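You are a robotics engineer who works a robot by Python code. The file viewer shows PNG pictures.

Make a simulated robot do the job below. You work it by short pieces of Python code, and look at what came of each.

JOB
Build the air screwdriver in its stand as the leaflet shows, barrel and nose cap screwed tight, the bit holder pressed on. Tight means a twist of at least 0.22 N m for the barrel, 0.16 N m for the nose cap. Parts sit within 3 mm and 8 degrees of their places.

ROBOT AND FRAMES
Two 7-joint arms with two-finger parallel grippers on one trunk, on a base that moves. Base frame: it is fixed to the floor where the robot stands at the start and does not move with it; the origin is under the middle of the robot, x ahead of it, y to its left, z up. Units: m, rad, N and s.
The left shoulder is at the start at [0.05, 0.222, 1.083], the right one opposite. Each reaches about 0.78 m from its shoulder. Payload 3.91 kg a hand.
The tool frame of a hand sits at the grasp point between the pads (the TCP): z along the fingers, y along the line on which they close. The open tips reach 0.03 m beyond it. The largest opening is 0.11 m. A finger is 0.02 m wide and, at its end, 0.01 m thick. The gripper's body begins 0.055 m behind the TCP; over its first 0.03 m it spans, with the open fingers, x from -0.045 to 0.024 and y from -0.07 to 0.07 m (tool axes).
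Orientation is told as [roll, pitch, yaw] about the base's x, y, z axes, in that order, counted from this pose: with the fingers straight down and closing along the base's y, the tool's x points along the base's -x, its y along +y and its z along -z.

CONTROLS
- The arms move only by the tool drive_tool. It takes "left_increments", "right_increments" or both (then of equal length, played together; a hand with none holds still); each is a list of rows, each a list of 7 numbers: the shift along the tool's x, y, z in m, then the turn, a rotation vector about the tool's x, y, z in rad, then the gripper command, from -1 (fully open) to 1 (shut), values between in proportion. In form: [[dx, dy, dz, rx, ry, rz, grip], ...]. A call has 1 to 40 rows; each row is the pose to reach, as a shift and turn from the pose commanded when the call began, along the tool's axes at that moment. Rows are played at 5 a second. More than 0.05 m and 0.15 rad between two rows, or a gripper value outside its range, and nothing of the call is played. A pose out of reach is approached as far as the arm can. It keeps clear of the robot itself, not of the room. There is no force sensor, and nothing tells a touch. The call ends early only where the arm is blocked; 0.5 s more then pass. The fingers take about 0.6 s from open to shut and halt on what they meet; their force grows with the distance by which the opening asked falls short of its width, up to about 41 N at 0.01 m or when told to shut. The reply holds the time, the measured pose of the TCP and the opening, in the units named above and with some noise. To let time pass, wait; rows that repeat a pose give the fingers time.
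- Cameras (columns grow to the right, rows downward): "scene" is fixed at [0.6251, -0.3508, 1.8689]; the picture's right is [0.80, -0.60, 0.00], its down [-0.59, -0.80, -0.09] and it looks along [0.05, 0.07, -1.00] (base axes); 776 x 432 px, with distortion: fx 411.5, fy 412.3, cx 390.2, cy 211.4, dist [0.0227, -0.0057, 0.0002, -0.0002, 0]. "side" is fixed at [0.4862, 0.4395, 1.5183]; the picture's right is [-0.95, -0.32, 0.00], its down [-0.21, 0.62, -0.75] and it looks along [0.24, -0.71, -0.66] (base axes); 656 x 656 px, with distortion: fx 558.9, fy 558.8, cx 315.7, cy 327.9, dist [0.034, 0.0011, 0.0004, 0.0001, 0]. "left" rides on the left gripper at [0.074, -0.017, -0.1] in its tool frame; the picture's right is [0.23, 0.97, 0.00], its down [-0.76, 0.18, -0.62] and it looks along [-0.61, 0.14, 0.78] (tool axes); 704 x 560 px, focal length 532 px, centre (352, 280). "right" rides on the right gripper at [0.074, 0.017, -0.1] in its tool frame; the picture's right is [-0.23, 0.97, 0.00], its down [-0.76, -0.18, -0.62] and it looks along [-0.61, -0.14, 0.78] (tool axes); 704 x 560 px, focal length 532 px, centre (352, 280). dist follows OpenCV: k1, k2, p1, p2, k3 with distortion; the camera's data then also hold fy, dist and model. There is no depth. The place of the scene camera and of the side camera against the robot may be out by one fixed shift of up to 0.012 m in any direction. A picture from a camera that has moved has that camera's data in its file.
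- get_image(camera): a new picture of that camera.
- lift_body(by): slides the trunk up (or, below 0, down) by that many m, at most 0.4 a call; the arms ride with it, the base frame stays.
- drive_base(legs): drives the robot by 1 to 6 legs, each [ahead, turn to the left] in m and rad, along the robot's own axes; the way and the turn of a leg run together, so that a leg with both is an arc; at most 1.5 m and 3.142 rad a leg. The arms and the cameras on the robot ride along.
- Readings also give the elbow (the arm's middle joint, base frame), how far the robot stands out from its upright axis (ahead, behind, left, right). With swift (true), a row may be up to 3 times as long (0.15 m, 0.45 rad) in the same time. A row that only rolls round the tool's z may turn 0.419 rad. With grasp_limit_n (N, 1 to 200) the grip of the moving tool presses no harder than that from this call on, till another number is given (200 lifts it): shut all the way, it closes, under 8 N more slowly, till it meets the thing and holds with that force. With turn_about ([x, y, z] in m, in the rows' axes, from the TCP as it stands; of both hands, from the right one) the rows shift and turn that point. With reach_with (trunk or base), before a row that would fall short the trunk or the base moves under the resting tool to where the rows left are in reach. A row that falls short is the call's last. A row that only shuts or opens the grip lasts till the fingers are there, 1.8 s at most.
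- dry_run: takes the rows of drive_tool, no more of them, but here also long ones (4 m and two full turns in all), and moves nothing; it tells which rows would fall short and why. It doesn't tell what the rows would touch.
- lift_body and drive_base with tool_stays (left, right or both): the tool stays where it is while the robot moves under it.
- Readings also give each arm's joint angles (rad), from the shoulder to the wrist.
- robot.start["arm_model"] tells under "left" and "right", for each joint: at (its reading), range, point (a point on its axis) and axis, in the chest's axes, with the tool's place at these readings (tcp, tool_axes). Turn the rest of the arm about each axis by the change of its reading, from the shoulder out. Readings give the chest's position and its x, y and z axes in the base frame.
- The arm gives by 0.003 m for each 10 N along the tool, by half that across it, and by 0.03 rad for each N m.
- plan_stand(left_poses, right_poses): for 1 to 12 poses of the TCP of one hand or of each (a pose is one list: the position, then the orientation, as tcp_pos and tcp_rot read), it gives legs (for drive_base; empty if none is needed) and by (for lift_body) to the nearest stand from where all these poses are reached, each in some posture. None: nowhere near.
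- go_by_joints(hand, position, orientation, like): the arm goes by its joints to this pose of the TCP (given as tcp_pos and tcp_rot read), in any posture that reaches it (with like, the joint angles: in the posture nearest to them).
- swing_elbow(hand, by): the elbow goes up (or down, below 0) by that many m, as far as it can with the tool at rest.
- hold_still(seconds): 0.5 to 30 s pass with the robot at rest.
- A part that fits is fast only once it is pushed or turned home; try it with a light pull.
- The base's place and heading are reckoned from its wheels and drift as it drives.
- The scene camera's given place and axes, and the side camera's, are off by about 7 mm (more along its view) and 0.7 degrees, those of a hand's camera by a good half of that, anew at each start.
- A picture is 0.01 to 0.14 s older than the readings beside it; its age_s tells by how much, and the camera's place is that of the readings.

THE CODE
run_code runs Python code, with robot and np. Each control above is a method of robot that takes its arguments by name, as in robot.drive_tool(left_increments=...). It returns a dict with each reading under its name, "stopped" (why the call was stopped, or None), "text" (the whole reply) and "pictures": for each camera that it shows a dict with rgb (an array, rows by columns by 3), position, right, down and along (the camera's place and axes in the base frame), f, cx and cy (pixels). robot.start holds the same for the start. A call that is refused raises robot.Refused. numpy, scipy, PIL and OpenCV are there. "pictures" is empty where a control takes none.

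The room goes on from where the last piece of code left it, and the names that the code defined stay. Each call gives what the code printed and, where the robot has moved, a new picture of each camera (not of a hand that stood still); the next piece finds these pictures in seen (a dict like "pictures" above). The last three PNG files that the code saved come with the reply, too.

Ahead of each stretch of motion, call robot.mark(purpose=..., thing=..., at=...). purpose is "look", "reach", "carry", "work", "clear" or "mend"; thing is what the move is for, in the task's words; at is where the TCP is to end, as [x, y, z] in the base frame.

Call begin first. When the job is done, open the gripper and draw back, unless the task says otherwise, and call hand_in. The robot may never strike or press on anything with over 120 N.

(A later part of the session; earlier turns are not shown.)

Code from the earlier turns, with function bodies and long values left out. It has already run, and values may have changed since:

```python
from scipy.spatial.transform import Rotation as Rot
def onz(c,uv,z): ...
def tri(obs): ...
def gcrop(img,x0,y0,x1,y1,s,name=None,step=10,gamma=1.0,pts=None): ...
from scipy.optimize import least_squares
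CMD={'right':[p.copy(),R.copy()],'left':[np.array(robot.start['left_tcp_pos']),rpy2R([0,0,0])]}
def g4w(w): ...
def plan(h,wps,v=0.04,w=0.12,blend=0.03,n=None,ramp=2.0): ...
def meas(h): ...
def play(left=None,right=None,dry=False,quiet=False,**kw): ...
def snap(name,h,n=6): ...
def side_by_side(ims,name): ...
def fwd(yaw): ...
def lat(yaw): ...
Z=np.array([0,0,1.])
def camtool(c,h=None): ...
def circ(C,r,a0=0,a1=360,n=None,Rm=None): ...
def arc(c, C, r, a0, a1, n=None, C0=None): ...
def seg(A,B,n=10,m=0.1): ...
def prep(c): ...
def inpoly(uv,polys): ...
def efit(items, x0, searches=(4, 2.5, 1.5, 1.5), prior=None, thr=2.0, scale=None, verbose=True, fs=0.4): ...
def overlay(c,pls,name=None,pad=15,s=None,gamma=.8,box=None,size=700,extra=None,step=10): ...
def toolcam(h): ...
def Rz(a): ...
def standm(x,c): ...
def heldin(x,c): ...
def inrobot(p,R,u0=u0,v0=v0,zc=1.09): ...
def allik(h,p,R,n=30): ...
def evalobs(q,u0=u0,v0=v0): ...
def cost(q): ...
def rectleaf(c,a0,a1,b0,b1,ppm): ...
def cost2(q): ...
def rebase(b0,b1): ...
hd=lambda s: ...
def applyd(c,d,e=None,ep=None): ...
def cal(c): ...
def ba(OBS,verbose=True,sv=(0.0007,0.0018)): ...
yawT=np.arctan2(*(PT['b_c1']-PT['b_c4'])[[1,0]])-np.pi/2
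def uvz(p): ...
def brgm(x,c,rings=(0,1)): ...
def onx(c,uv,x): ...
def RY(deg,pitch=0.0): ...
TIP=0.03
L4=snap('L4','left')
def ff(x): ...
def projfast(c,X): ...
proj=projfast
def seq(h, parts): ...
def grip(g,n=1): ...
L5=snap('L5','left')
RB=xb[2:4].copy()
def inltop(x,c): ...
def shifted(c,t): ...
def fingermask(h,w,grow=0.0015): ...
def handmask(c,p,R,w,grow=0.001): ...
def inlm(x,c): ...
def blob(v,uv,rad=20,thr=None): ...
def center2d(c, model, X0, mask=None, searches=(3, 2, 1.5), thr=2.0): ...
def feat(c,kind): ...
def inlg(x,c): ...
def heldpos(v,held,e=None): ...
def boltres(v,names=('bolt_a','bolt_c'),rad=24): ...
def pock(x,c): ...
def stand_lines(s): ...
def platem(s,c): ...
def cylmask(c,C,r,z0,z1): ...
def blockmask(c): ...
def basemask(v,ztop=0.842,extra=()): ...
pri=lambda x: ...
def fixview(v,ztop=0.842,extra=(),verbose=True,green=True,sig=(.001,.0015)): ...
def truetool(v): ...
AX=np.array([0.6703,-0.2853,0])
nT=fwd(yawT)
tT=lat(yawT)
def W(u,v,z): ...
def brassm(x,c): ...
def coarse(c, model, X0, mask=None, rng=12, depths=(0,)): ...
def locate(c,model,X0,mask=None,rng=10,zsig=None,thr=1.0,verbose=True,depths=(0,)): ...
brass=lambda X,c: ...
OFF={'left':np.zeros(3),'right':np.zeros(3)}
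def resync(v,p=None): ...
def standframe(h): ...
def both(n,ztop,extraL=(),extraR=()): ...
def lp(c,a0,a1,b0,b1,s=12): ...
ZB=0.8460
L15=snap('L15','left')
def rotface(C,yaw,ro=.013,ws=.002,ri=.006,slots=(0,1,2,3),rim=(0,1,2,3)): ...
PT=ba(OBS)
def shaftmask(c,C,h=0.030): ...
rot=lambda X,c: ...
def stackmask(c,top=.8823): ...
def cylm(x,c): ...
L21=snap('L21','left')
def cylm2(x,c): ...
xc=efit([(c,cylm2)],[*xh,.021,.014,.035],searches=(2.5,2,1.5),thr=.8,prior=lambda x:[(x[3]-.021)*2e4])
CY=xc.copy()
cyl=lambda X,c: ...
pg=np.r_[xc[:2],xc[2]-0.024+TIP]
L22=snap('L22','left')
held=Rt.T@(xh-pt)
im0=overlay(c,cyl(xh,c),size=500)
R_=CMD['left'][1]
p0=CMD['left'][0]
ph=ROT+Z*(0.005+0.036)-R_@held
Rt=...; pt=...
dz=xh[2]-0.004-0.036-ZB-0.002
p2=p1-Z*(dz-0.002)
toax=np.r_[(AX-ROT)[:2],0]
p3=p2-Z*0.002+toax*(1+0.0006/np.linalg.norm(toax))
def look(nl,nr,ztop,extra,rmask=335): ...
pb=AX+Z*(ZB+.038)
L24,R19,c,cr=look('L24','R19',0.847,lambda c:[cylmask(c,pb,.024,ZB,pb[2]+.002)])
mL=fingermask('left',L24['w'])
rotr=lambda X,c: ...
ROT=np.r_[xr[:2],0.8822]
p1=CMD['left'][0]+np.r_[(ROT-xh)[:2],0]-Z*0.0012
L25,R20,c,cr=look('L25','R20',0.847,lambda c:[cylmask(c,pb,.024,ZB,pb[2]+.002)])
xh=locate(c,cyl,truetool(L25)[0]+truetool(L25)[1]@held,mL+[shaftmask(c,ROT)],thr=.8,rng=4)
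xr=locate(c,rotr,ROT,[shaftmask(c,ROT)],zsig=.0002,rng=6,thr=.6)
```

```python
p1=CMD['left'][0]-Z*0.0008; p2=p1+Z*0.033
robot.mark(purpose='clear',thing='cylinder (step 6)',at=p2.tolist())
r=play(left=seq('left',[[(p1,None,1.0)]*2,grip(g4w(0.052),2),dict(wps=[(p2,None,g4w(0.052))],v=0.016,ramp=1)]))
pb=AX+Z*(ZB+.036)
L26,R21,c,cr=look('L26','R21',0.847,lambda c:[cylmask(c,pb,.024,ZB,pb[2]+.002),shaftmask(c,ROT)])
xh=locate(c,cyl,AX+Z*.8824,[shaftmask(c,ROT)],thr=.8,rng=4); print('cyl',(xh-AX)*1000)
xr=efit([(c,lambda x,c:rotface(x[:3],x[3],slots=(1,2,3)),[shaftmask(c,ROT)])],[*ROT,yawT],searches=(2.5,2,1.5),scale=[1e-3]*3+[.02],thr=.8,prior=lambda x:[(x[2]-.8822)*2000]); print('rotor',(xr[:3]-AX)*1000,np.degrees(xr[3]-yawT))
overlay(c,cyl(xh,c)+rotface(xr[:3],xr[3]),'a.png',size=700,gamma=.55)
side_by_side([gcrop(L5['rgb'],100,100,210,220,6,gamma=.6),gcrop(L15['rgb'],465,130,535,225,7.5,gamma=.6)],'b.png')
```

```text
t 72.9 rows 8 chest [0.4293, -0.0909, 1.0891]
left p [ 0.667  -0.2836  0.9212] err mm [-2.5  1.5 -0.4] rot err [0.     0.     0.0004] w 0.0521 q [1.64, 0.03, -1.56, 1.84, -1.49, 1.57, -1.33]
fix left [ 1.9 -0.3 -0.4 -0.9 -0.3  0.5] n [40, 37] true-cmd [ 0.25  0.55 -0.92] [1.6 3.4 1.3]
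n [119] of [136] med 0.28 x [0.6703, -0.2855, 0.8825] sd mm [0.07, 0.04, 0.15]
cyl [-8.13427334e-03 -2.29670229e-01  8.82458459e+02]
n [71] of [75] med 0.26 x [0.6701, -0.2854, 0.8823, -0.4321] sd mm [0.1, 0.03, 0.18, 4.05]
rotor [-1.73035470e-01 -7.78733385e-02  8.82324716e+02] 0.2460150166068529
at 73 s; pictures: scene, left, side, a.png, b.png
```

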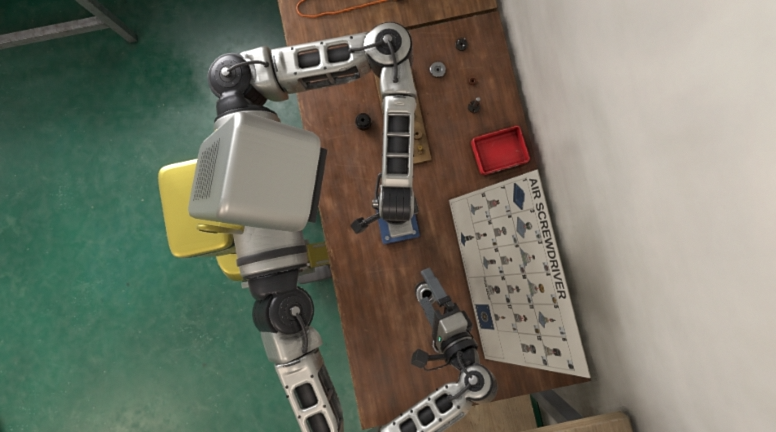

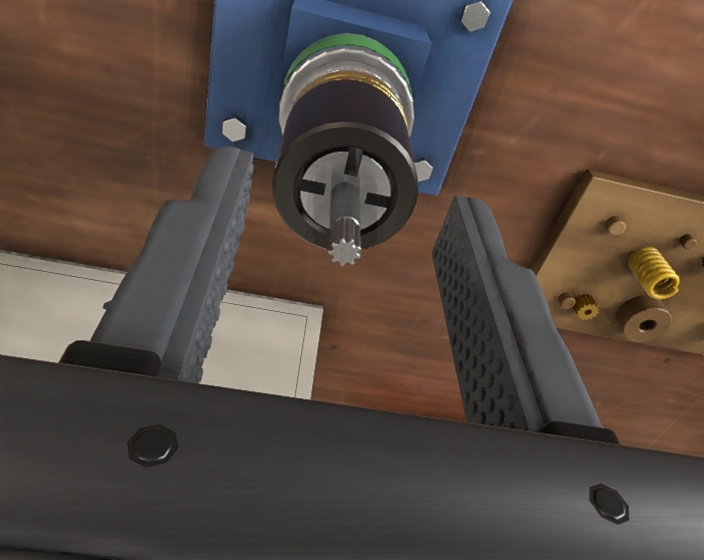

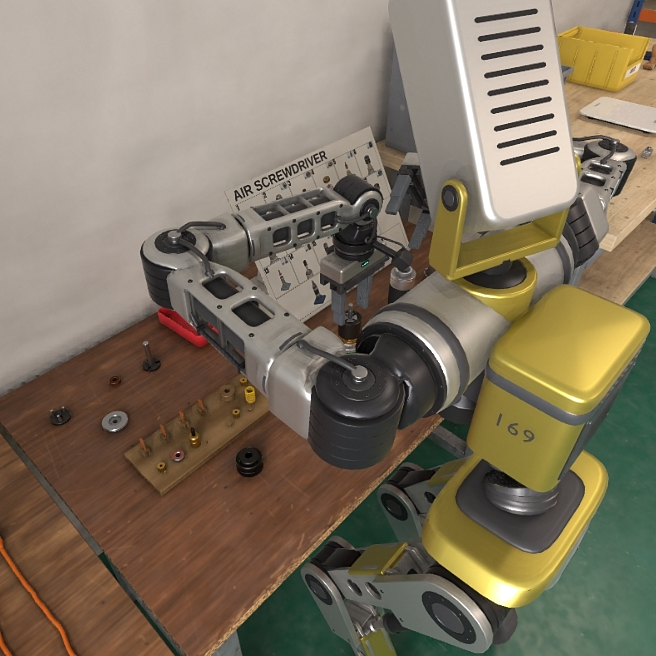

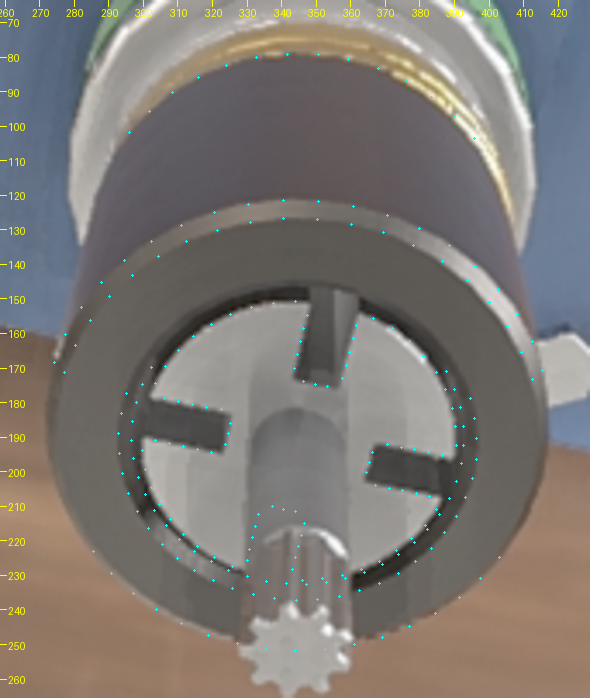

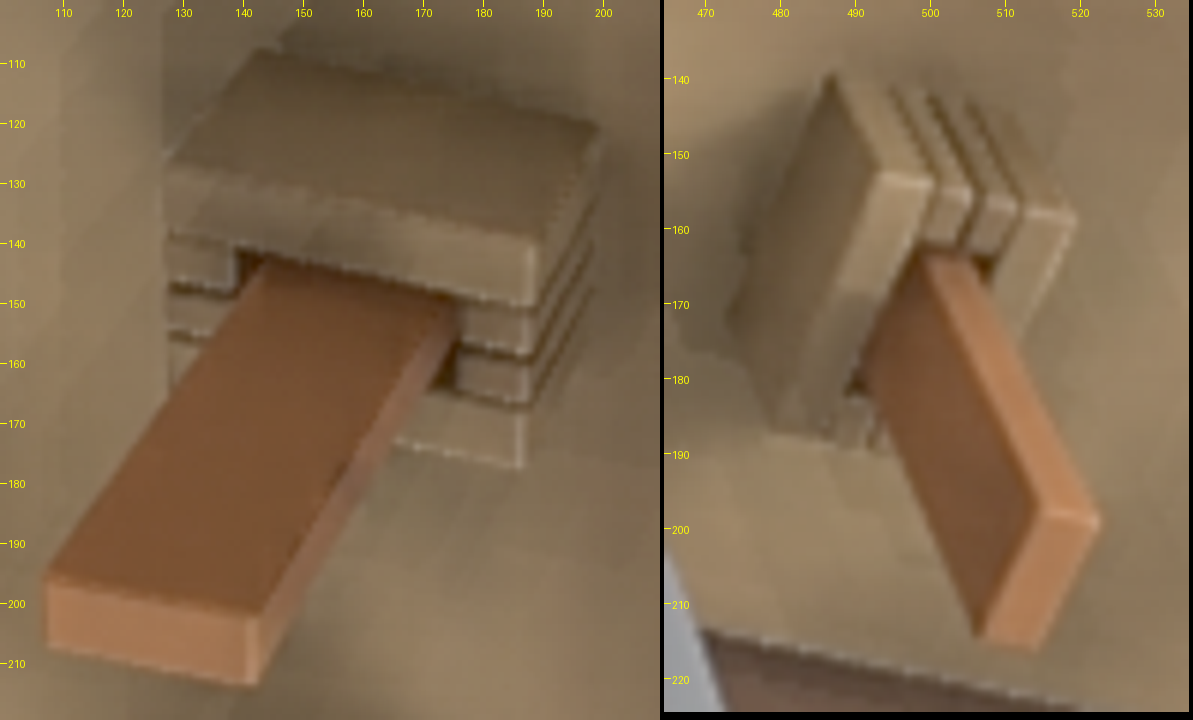

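```python
ROT=np.array([0.6702,-0.2853,0.8823]); ROTYAW=yawT+0.003
def boxedges(c,T,Rm,a,b,z0,z1,top=True,n=10,bottom=False):
    # box with its top centre at T, half sizes a (x) and b (y), side edges from depth z0 to z1 under the top
    cs=[np.array([sx*a,sy*b,0]) for sx,sy in[(-1,-1),(1,-1),(1,1),(-1,1)]]; nr=[np.array(v) for v in[(0,-1,0),(1,0,0),(0,1,0),(-1,0,0)]]
    P=lambda q,d: T+Rm@(q-Z*d); cp=c.get('pos0',c['position'])
    vis=[(cp-P(cs[i],0.01))@(Rm@nr[i])>0 for i in range(4)]; L=[]
    for i in range(4):
        if top: L.append(seg(P(cs[i],0),P(cs[(i+1)%4],0),6 if i%2==0 else 3,.2))
        if vis[i]!=vis[i-1]: L.append(seg(P(cs[i],z0),P(cs[i],z1),n,0))
        if bottom and vis[i]: L.append(seg(P(cs[i],bottom),P(cs[(i+1)%4],bottom),4 if i%2==0 else 3,.25))
    return L
def vanem(x,c,z1=0.018): return boxedges(c,np.array(x[:3]),Rot.from_rotvec([0,0,yawT]).as_matrix()@Rot.from_rotvec(x[3:6]).as_matrix(),x[6],x[7],0.002,z1)
cs=[cal(L4),cal(L15),cal(L5)]
for k in cs: k['pos0']=k['position']
pv=PT['vane1']; X5=coarse(cs[2],lambda X,c:vanem([*X,0,0,0,.0037,.0015],c),pv,rng=5); cs[2]=shifted(cs[2],pv-X5)
xv=efit([(k,vanem) for k in cs[:2]]+[(lambda x:shifted(cs[2],x[8:11]),vanem)],[*pv,0,0,0,.0037,.0015,0,0,0],searches=(3,2,1.5),scale=[1e-3]*3+[.03]*3+[1e-3]*5,prior=lambda x:x[8:]/.001,thr=1)
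print(uvz(xv[:3]),np.degrees(xv[3:6]),xv[6:8]*2000)
side_by_side([overlay(k,vanem(xv,k),size=480) for k in cs[:2]+[shifted(cs[2],xv[8:11])]],'a.png')
cc=cs[0]
print('holder top',[uvz(tri([(shifted(cs[2],xv[8:11]),a),(cs[1],b)])[0]) for a,b in [((188.5,140),(493,152.7)),((186.7,177),(519,158.3)),((198.7,120),(486.7,139.5))]])
```

```text
n [38, 37, 38] of [38, 38, 38] med 0.23 x [0.8729, -0.0875, 0.8064, 0.0286, -0.0191, -0.0109, 0.0034, 0.0013, -0.0, 0.0002, -0.0002] sd mm [0.14, 0.1, 0.26, 13.11, 6.89, 14.27, 0.02, 0.03, 0.19, 0.15, 0.31]
[0.8281 0.2896 0.8064] [ 1.64057525 -1.09499332 -0.62591113] [6.75938591 2.66679324]
holder top [array([0.8213, 0.2849, 0.782 ]), array([0.8213, 0.2946, 0.7819]), array([0.8218, 0.2853, 0.7696])]
at 73 s; pictures: a.png
```

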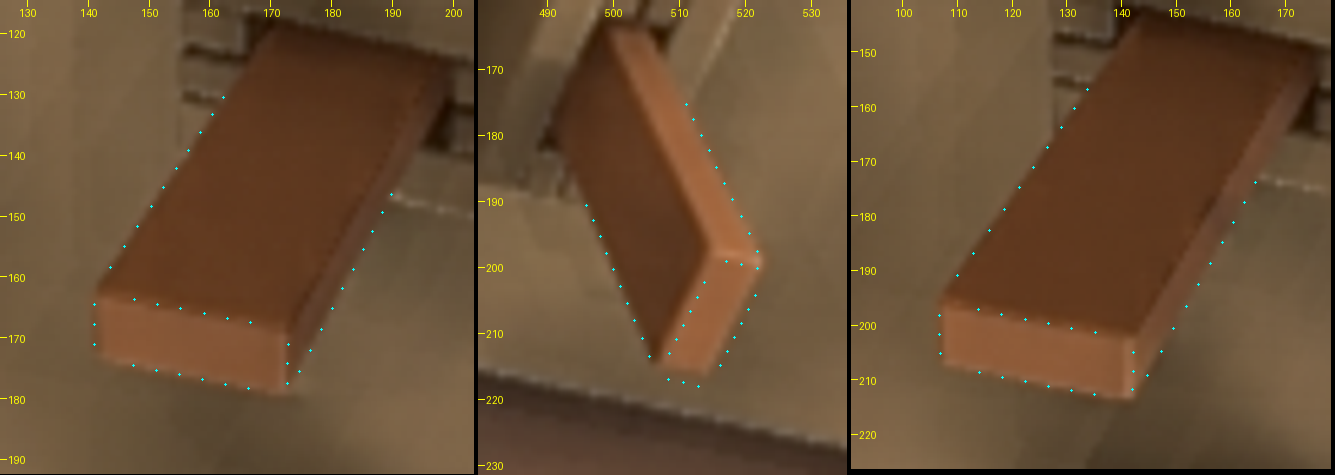

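```python
VA,VB,VL=0.00345,0.0014,0.0353
VT={i:np.r_[PT['vane%d'%i][:2],0.8050] for i in (1,2,3,4)}
print({i:uvz(VT[i]) for i in VT})
standframe('left'); OFF['left']=np.array([0.0003,0.0002,-0.0002]); CMD['left'][0]+=OFF['left']; OFF['left']=np.zeros(3)
def tovane(i,edge,pre):
    ph=VT[i]+edge*0.0062*nT+Z*(0.005+TIP)
    robot.mark(purpose='reach',thing='vane %d (step 7)'%i,at=ph.tolist())
    wps=pre+[(ph+Z*0.045-0.02*tT,RY(0),g4w(.013)),(ph+Z*0.014,RY(0)),(ph,RY(0))]
    return play(left=plan('left',wps,v=[0.025]*len(pre)+[0.045,0.03,0.012],w=0.14,blend=[0.012]*len(pre)+[0.03,0.006]))
p0=CMD['left'][0]
r=tovane(1,1,[(p0+0.03*nT+Z*0.025,None,g4w(.045))])
L27=snap('L27','left'); c=cal(L27); c['pos0']=c['position']
vane=lambda X,c: boxedges(c,X,Rz(yawT),VA,VB,0.002,0.018)
xv=locate(feat(c,'red'),vane,VT[1],fingermask('left',L27['w'],.0005),zsig=0.0001,rng=12)
overlay(c,vane(xv,c),'a.png',size=800,pad=50,gamma=.6)
```

```text
{1: array([0.8286, 0.2907, 0.805 ]), 2: array([0.8284, 0.3285, 0.805 ]), 3: array([0.8284, 0.3662, 0.805 ]), 4: array([0.8284, 0.4042, 0.805 ])}
t 75.8 rows 12 chest [0.4289, -0.0919, 1.0927]
left p [ 0.8773 -0.0878  0.8394] err mm [-2.2  1.6 -0.6] rot err [ 0.0018  0.0014 -0.0026] w 0.0134 q [1.47, 0.86, -1.66, 1.95, -1.7, 1.44, -2.05]
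n [38] of [38] med 0.42 x [0.8738, -0.0871, 0.805] sd mm [0.09, 0.04, 0.1]
at 76 s; pictures: scene, left, side, a.png
```

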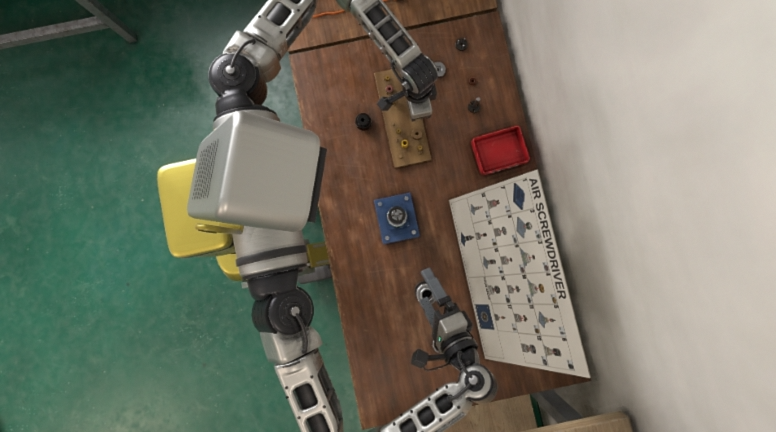

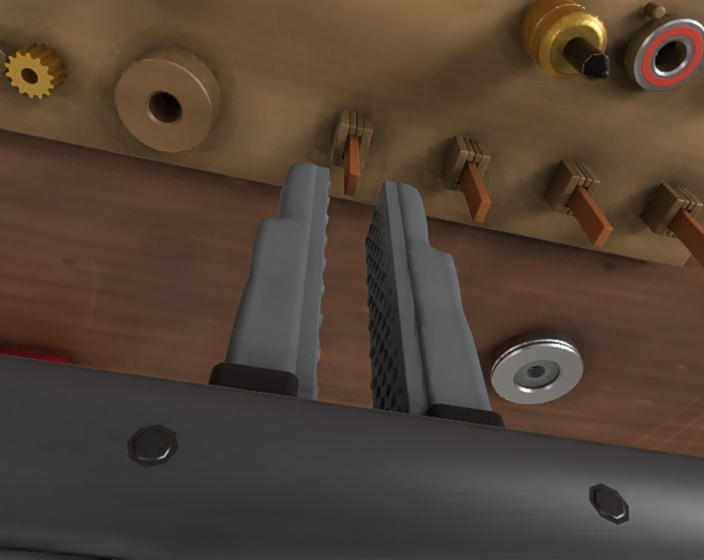

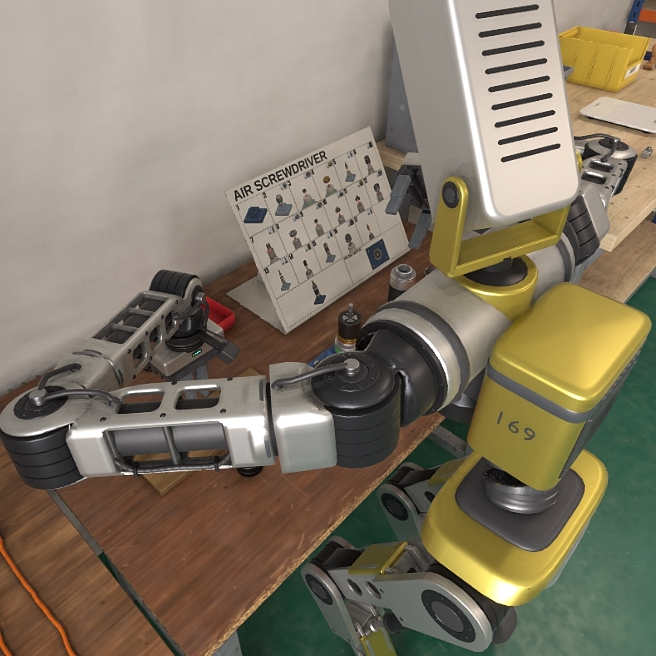

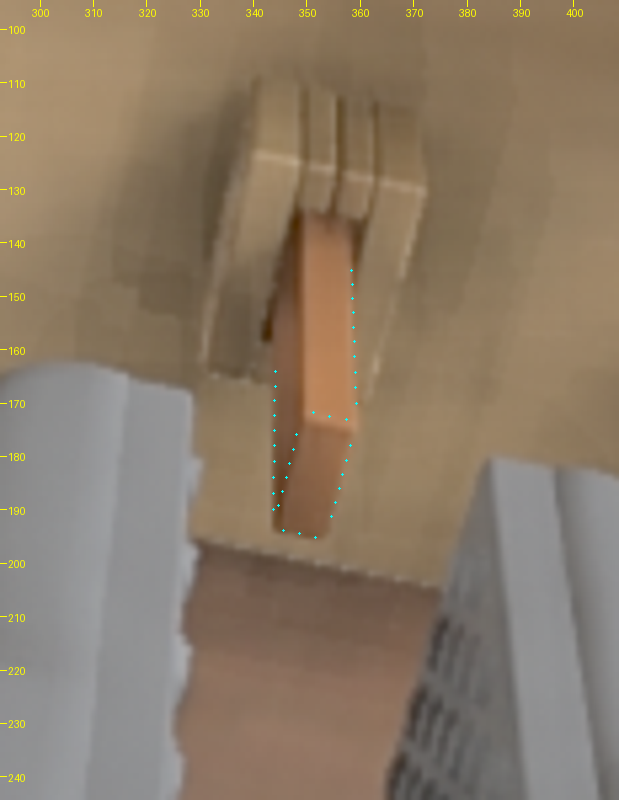

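```python
def fixpts(v,obs,sig=(.001,.0015),verbose=True):
    v.pop('e',None); c=cal(v); X=np.array([PT[k] if isinstance(k,str) else k for k,_ in obs]); U=np.array([u for _,u in obs])
    s=least_squares(lambda x:np.r_[((proj(applyd(c,np.zeros(6),x),X)-U)/0.5).ravel(),x/([sig[0]]*3+[sig[1]]*3)],np.zeros(6),x_scale=1e-3,loss='soft_l1')
    v['e']=s.x
    if verbose: print('fixpts',(s.x*1000).round(1),'res',(s.fun[:-6]*.5).round(1),'true-cmd',((truetool(v)[0]-v['cmd'][0])*1000).round(2))
    c=cal(v); c['pos0']=c['position']; return c
def ringpx(c,X,r,rng=8,kind=None,r2=None):
    cc=feat(c,kind) if kind else c
    m=lambda X,k:[circ(X,r,n=24)]+([circ(X,r2,n=24)] if r2 else [])
    X1=coarse(cc,m,np.array(X,float),rng=rng); return center2d(cc,m,X1,searches=(2,1.5),thr=1)[0]
def boardobs(v):
    v.pop('e',None); c=cal(v); out=[]; m=fingermask('left',v['w'],.004)
    for k,r,kind,r2 in [('gear3',.00205,None,None),('gear2',.00205,None,None),('gear1',.00205,None,None),('brg1',RB[0],'red',RB[1]),('rothole',.0045,None,None)]:
        if k not in PT or k in GONE: continue
        u=proj(c,PT[k])
        if 14<u[0]<690 and 14<u[1]<400 and not inpoly(u[None],m)[0]: out.append((k,ringpx(c,PT[k],r,kind=kind,r2=r2,rng=6)))
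    return out
GONE=set()
ob=boardobs(L27); print(ob)
c=cal(L27); uh=ringpx(c,np.r_[PT['rotbody'][:2],.783],.0048); print(uh)
c26=cal(L26); uh2=ringpx(c26,np.r_[PT['rotbody'][:2],.783],.0048,rng=4); X,e=tri([(c,uh),(c26,uh2)]); print(uvz(X),e)
c=fixpts(L27,ob+[('steelplate',(535.7,371.3))])
PT['rothole']=onz(c,uh,0.783); print(uvz(PT['rothole']))
xv=efit([(c,lambda x,c:boxedges(c,np.r_[x[:2],.805],Rz(yawT)@Rot.from_rotvec([x[4],0,x[5]]).as_matrix(),x[2],x[3],0.002,0.018))],[*onz(c,(351.5,183.5),.805)[:2],VA,VB,0,0],searches=(2,1.5),scale=[1e-3]*4+[.03]*2,thr=1)
print(uvz(np.r_[xv[:2],.805]))
overlay(c,boxedges(c,np.r_[xv[:2],.805],Rz(yawT)@Rot.from_rotvec([xv[4],0,xv[5]]).as_matrix(),xv[2],xv[3],0.002,0.018),'a.png',size=600,pad=20,gamma=.6)
```

```text
[('gear3', array([29.45843282, 75.80042389])), ('brg1', array([671.49004154,  57.23325496]))]
[165.51699263 106.64836557]
[0.8283 0.2349 0.7826] [array([-0.1,  0.3]), array([ 0.1, -0.1])]
fixpts [-0.8 -0.  -0.2  0.1 -0.1  0. ] res [-0.1 -0.2 -0.2  0.2  1.  -0. ] true-cmd [-2.07  0.3  -1.08]
[0.8272 0.2348 0.783 ]
n [38] of [38] med 0.08 x [0.8733, -0.0871, 0.0033, 0.0013, -0.005, -0.057] sd mm [0.05, 0.04, 0.05, 0.04, 4.16, 15.55]
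[0.8283 0.2902 0.805 ]
at 76 s; pictures: a.png
```

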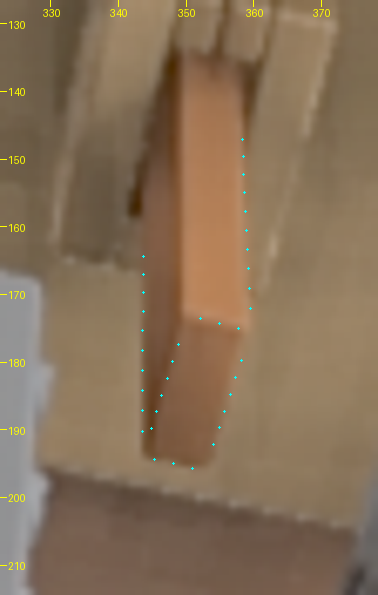

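```python
VA,VB=0.0033,0.0013
def pickvane(v,xv,edge,i):
    resync(v); pg=np.r_[xv[:2],0.805-0.009+TIP]+edge*0.0063*nT
    print('shift',((pg-CMD['left'][0])*1000).round(1))
    robot.mark(purpose='reach',thing='vane %d (step 7)'%i,at=pg.tolist())
    return play(left=seq('left',[dict(wps=[(pg+Z*0.009,),(pg,)],v=0.005,blend=0.002,ramp=1),grip(None),grip(1.0)]),grasp_limit_n=12)
r=pickvane(L27,xv,1,1)
L28=snap('L28','left'); c=fixpts(L28,boardobs(L28))
pt,Rt=truetool(L28); held=Rt.T@(np.r_[xv[:2],.805]-pt); print('held',held*1000)
def vheld(T,c,Rm,z0=0.011,z1=0.033): return boxedges(c,T,Rm,VA,VB,z0,z1,top=False,bottom=VL)
overlay(c,boxedges(c,np.r_[xv[:2],.805],Rz(yawT),VA,VB,0.002,0.02),'a.png',size=600,pad=30,gamma=.6)
```

```text
shift [  1.6  -0.7 -12.9]
t 77.5 rows 6 chest [0.4289, -0.0919, 1.0927]
left p [ 0.8782 -0.0901  0.8254] err mm [-0.8 -0.3 -0.6] rot err [ 0.0018  0.0014 -0.0006] w 0.002 q [1.44, 0.85, -1.67, 1.93, -1.72, 1.42, -2.05]
fixpts [ 0.1 -0.   0.1 -0.  -0.   0. ] res [0. 0.] true-cmd [ 0.01  0.19 -0.63]
held [ 6.15032523 -0.20132769 20.39385509]
at 78 s; pictures: scene, left, side, a.png
```

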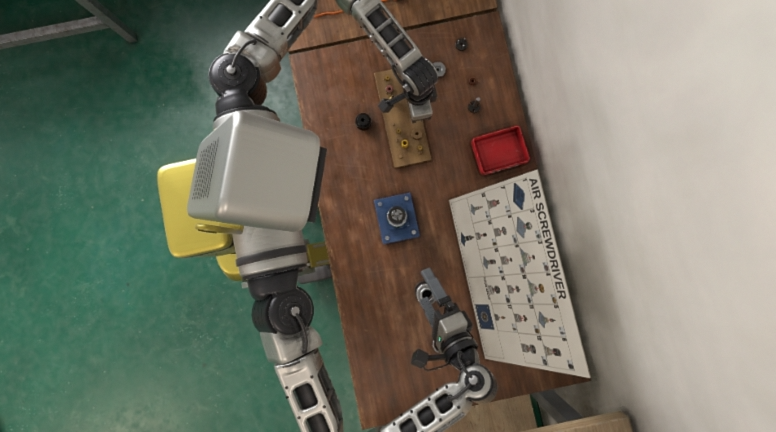

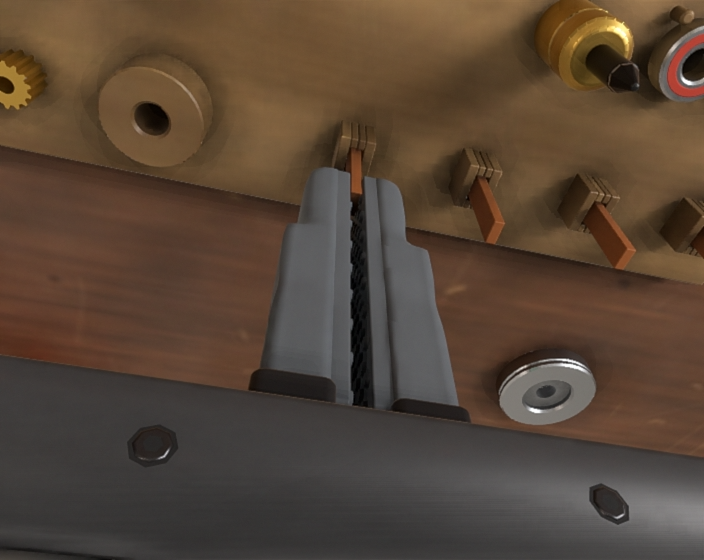

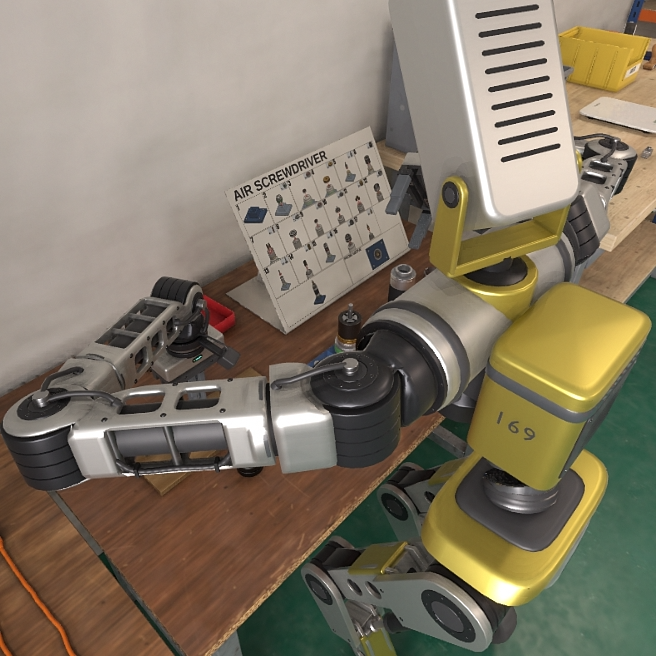

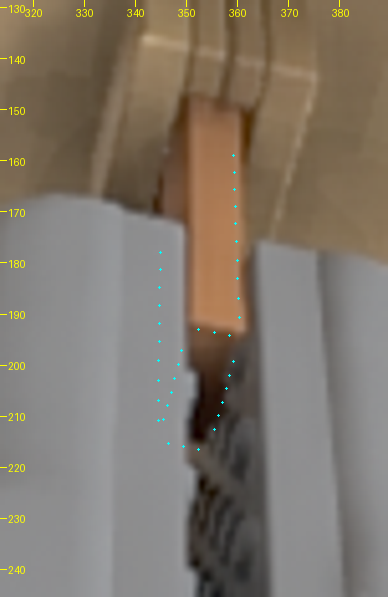

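```python
RV=0.0102
def slotpos(k): return ROT+RV*fwd(ROTYAW+k*np.pi/2)
def liftvane(i):
    p0=CMD['left'][0]
    robot.mark(purpose='carry',thing='vane %d (step 7)'%i,at=(ROT+Z*0.06).tolist())
    return play(left=plan('left',[(p0+Z*0.015,),(p0+Z*0.04,)],v=[0.008,0.02],blend=0,ramp=1.5))
def heldvane(v,held,R_in):
    # near face of the vane in the tool's frame: top and bottom corners
    tc=toolcam('left'); tc['rgb']=v['rgb']; tc['_g']=prep(v); tc['pos0']=tc['position']
    def m(x,c):
        xt,xb,yt,yb=x; zt=held[2]; zb=zt+VL
        P=lambda s,f:np.array([xt+(xb-xt)*f+VA,yt+(yb-yt)*f+s*VB,zt+VL*f])
        return [seg(P(s,.32),P(s,1),14,.05) for s in(-1,1)]+[seg(P(-1,1),P(1,1),5,.25),seg(P(-1,0),P(1,0),5,.3)]
    x=efit([(tc,m)],[held[0],held[0],0,0],searches=(4,2.5,1.5),thr=1,verbose=False)
    print('top',np.round([x[0]*1e3,x[2]*1e3],2),'bottom',np.round([x[1]*1e3,x[3]*1e3],2))
    return np.array([x[0],x[2],held[2]]),np.array([x[1],x[3],held[2]+VL]),overlay(tc,m(x,tc),size=600,pad=15,gamma=.6)
r=liftvane(1); L29=snap('L29','left')
ht,hb,im0=heldvane(L29,held,None)
def tovslot(i,k,yawdeg,hb,via):
    standframe('left'); R_=Rz(ROTYAW-yawT)@RY(yawdeg); out=fwd(ROTYAW+k*np.pi/2)
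    ph=slotpos(k)+Z*0.0035-R_@hb
    robot.mark(purpose='carry',thing='vane %d (step 7)'%i,at=ph.tolist())
    wps=via(ph,R_)+[(ph+out*0.001+Z*0.012,R_),(ph,R_)]
    return play(left=plan('left',wps,v=[0.045]*(len(wps)-2)+[0.025,0.008],w=0.14,blend=[0.035]*(len(wps)-2)+[0.005]))
r=tovslot(1,0,0,hb,lambda ph,R_:[(ph+0.03*nT+0.06*tT+Z*0.025,R_)])
def handcyl(c,v):
    pt,Rt=camtool(v); return [cylmask(c,AX,.024,ZB,.884),shaftmask(c,ROT)]
L30,R22,c,cr=look('L30','R22',0.847,lambda c:[cylmask(c,AX,.024,ZB,.884),shaftmask(c,ROT)])
pt,Rt=truetool(L30); B=pt+Rt@hb; T=pt+Rt@ht
def vane3d(T,B,yaw):
    f,l=fwd(yaw),lat(yaw); cs=[(-1,-1),(1,-1),(1,1),(-1,1)]; P=lambda C,q:C+f*VA*q[0]+l*VB*q[1]
    return [seg(P(B,q),P(B+(T-B)*.72,q),8,0) for q in cs]+[seg(P(B,cs[i]),P(B,cs[(i+1)%4]),4,0) for i in range(4)]
print('to slot',((slotpos(0)-B)*1000).round(2),uvz(slotpos(0)-B)*1000)
side_by_side([im0,overlay(c,vane3d(T,B,ROTYAW)+rotface(ROT,ROTYAW),size=600,gamma=.6),overlay(cr,vane3d(T,B,ROTYAW)+rotface(ROT,ROTYAW),size=700,pad=8,gamma=.6)],'a.png')
```

```text
t 78.8 rows 5 chest [0.4289, -0.0919, 1.0927]
left p [ 0.8773 -0.0893  0.8657] err mm [-1.7  0.5 -0.3] rot err [ 0.0018  0.0014 -0.0006] w 0.0021 q [1.51, 0.87, -1.62, 1.96, -1.64, 1.5, -2.05]
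top [6.44 0.03] bottom [6.52 0.13]
t 81.5 rows 12 chest [0.4289, -0.0919, 1.0926]
left p [ 0.683  -0.293   0.9427] err mm [-2.3 -0.6  1.2] rot err [ 0.0017  0.0014 -0.0036] w 0.0021 q [1.68, 0.03, -1.53, 1.78, -1.46, 1.59, -1.4]
fix left [ 0.9 -1.1 -0.6 -0.2 -0.3 -0. ] n [34, 21] true-cmd [ 0.57 -0.61  0.19] [ 3.6  1.2 -4.9]
to slot [-0.52  0.38 -3.71] [-0.6  0.1 -3.7]
at 81 s; pictures: scene, left, side, a.png
```

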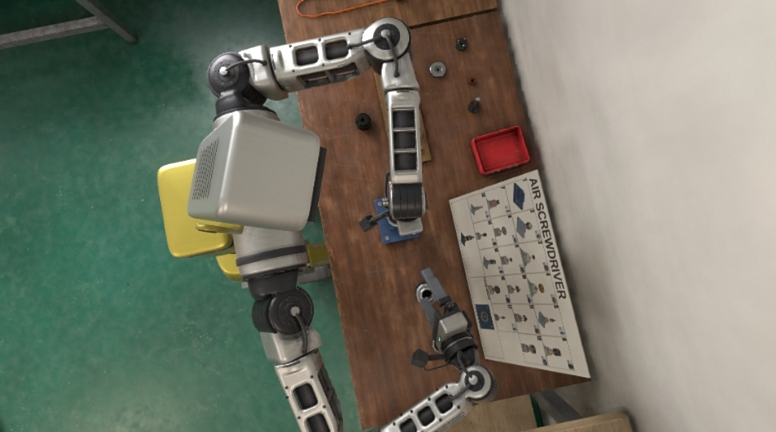

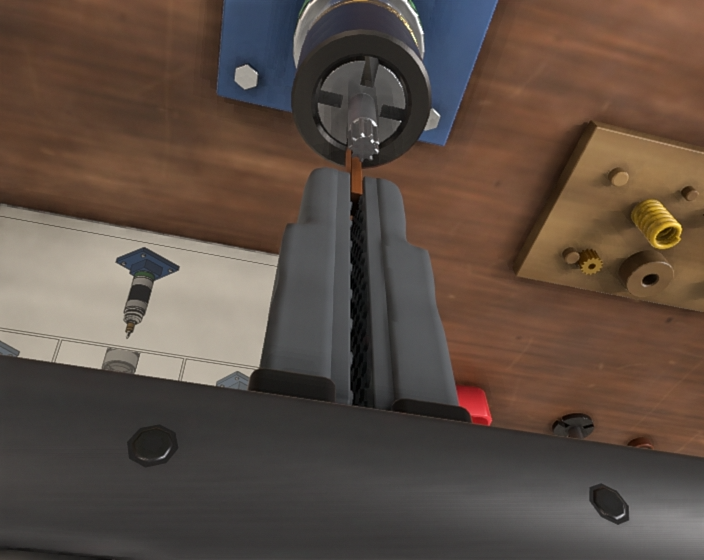

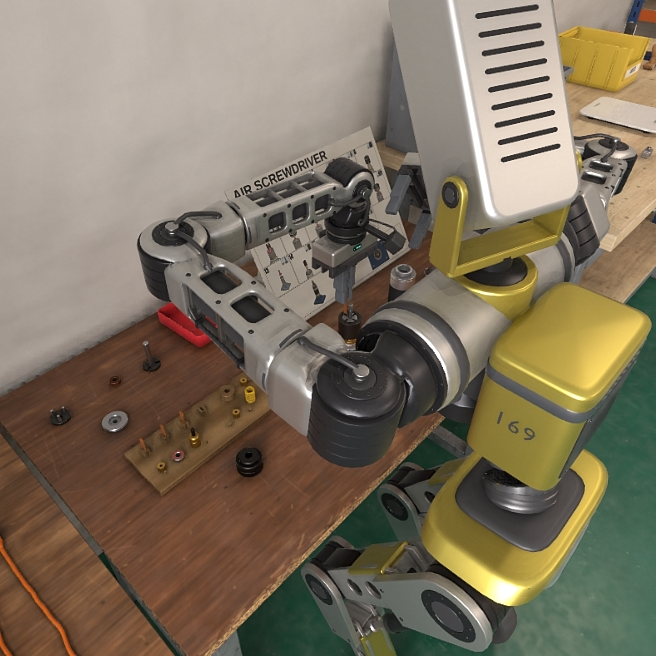

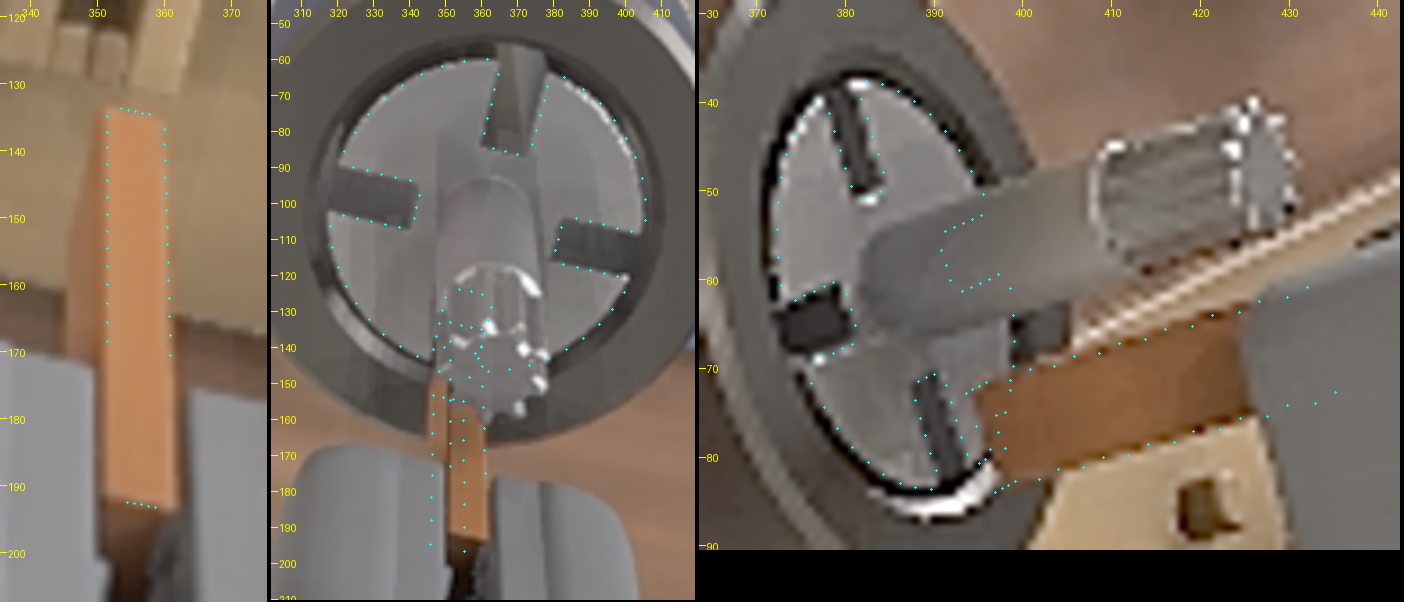

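```python
def vanestate(nl,nr,k,pic='a.png'):
    vl,vr,c,cr=look(nl,nr,0.847,lambda c:[cylmask(c,AX,.024,ZB,.884),shaftmask(c,ROT)])
    pt,Rt=truetool(vl); B=pt+Rt@hb; T=pt+Rt@ht; yaw=ROTYAW+k*np.pi/2
    d=slotpos(k)-B; print('to slot: radial %.2f tangential %.2f z %.2f'%(d@fwd(yaw)*1e3,d@lat(yaw)*1e3,d[2]*1e3))
    if pic: side_by_side([overlay(c,vane3d(T,B,yaw)+rotface(ROT,ROTYAW),size=600,gamma=.6),overlay(cr,vane3d(T,B,yaw)+rotface(ROT,ROTYAW),size=700,pad=8,gamma=.6)],pic)
    return d
d=slotpos(0)-B
p1=CMD['left'][0]+np.r_[d[:2],-0.002]; p2=CMD['left'][0]+d-Z*0.003
robot.mark(purpose='carry',thing='vane 1 (step 7)',at=p2.tolist())
r=play(left=plan('left',[(p1,),(p2,)],v=[0.0015,0.002],blend=0,ramp=1))
d=vanestate('L31','R23',0)
```

```text
t 82.6 rows 5 chest [0.4289, -0.0919, 1.0926]
left p [ 0.6845 -0.2912  0.9346] err mm [-0.3  0.9 -0.2] rot err [0.0036 0.0006 0.0044] w 0.0021 q [1.67, 0.03, -1.54, 1.78, -1.47, 1.58, -1.39]
fix left [ 1.5  0.1 -0.2  0.1 -0.4  0.2] n [35, 18] true-cmd [ 0.64 -0.3   0.06] [2.4 2.4 2.4]
to slot: radial 0.11 tangential -0.17 z 3.13
at 83 s; pictures: scene, left, side, a.png
```

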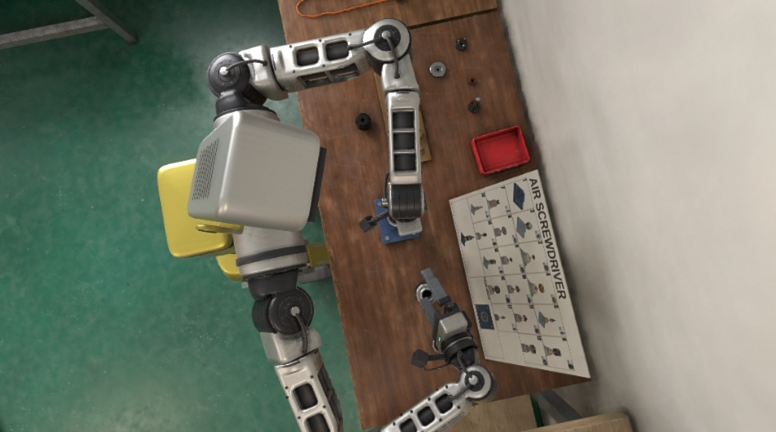

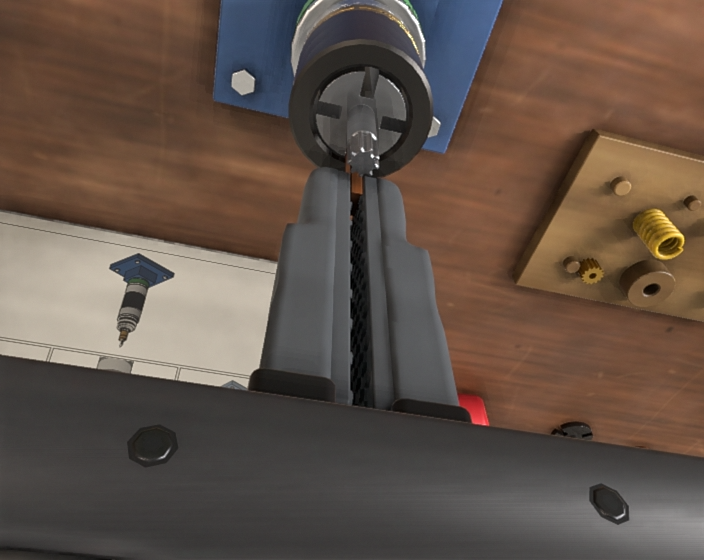

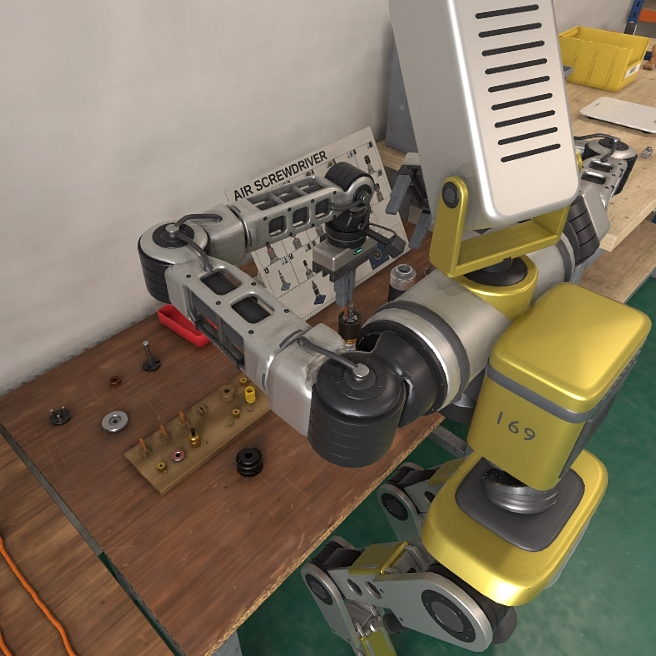

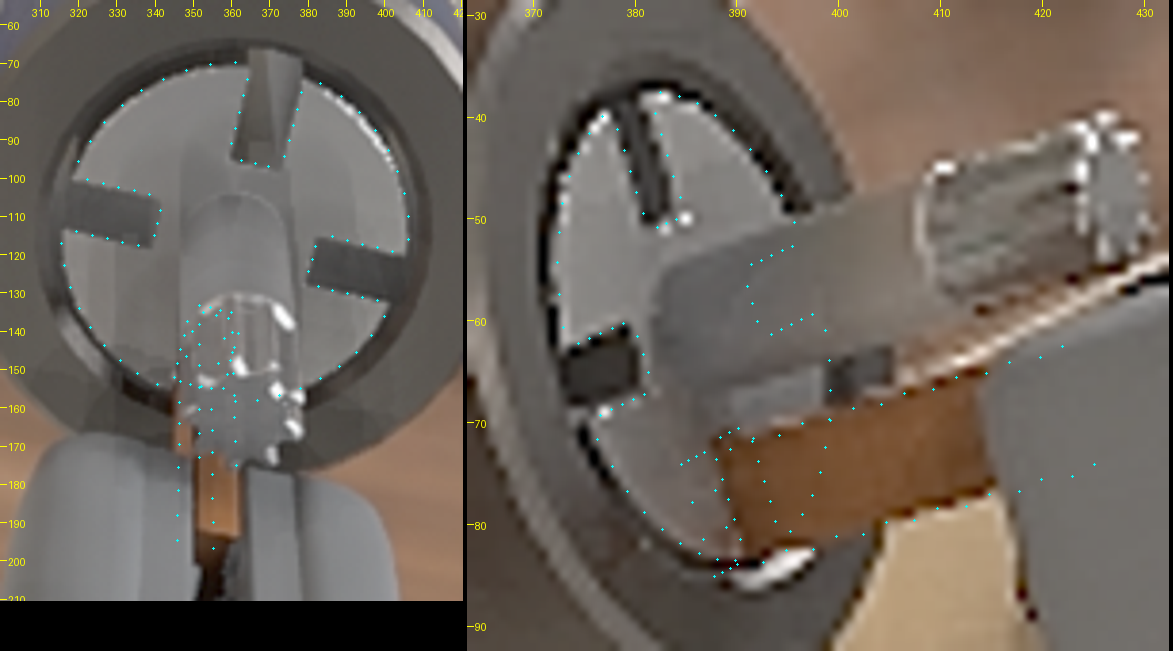

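```python
def finishvane(i,k,d,depth=None):
    depth=hb[2]-TIP-0.0022
    p1=CMD['left'][0]+np.r_[d[:2]*0.7,0]-Z*(depth-d[2])
    robot.mark(purpose='carry',thing='vane %d (step 7)'%i,at=p1.tolist())
    r=play(left=seq('left',[dict(wps=[(p1,)],v=0.005,ramp=1.5)]),quiet=True)
    e=(meas('left')[0]-CMD['left'][0])[2]; print('z err',e)
    if e>0.003: return
    p2=p1+Z*0.032+0.004*fwd(ROTYAW+k*np.pi/2)
    robot.mark(purpose='clear',thing='vane %d (step 7)'%i,at=p2.tolist())
    return play(left=seq('left',[grip(g4w(0.013),2),dict(wps=[(p2,)],v=0.016,ramp=1)]))
r=finishvane(1,0,d)
def topview(nl,nr,ztop=ROT[2],pic='a.png',r=.016):
    vl,vr,c,cr=look(nl,nr,0.847,lambda c:[cylmask(c,AX,.024,ZB,ztop+.002),shaftmask(c,ROT)])
    ims=[]
    for k in (c,cr):
        U=proj(k,circ(AX+Z*ztop,r)); ims.append(gcrop(k['rgb'],U[:,0].min()-6,U[:,1].min()-6,U[:,0].max()+6,U[:,1].max()+6,600/(np.ptp(U[:,1])+12),gamma=.6))
    side_by_side(ims,pic); return vl,vr,c,cr
vl,vr,c,cr=topview('L32','R24')
```

```text
z err -0.0003207317456868086
t 86.0 rows 6 chest [0.4289, -0.0919, 1.0926]
left p [ 0.6862 -0.2934  0.9471] err mm [-2.3  0.5  0.7] rot err [0.0036 0.0006 0.0044] w 0.0131 q [1.68, 0.03, -1.52, 1.77, -1.45, 1.6, -1.4]
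fix left [ 1.7 -1.3 -1.3 -0.2 -0.3  0.1] n [33, 22] true-cmd [-0.92  0.85  0.12] [ 1.2 -0.   2. ]
at 86 s; pictures: scene, left, side, a.png
```

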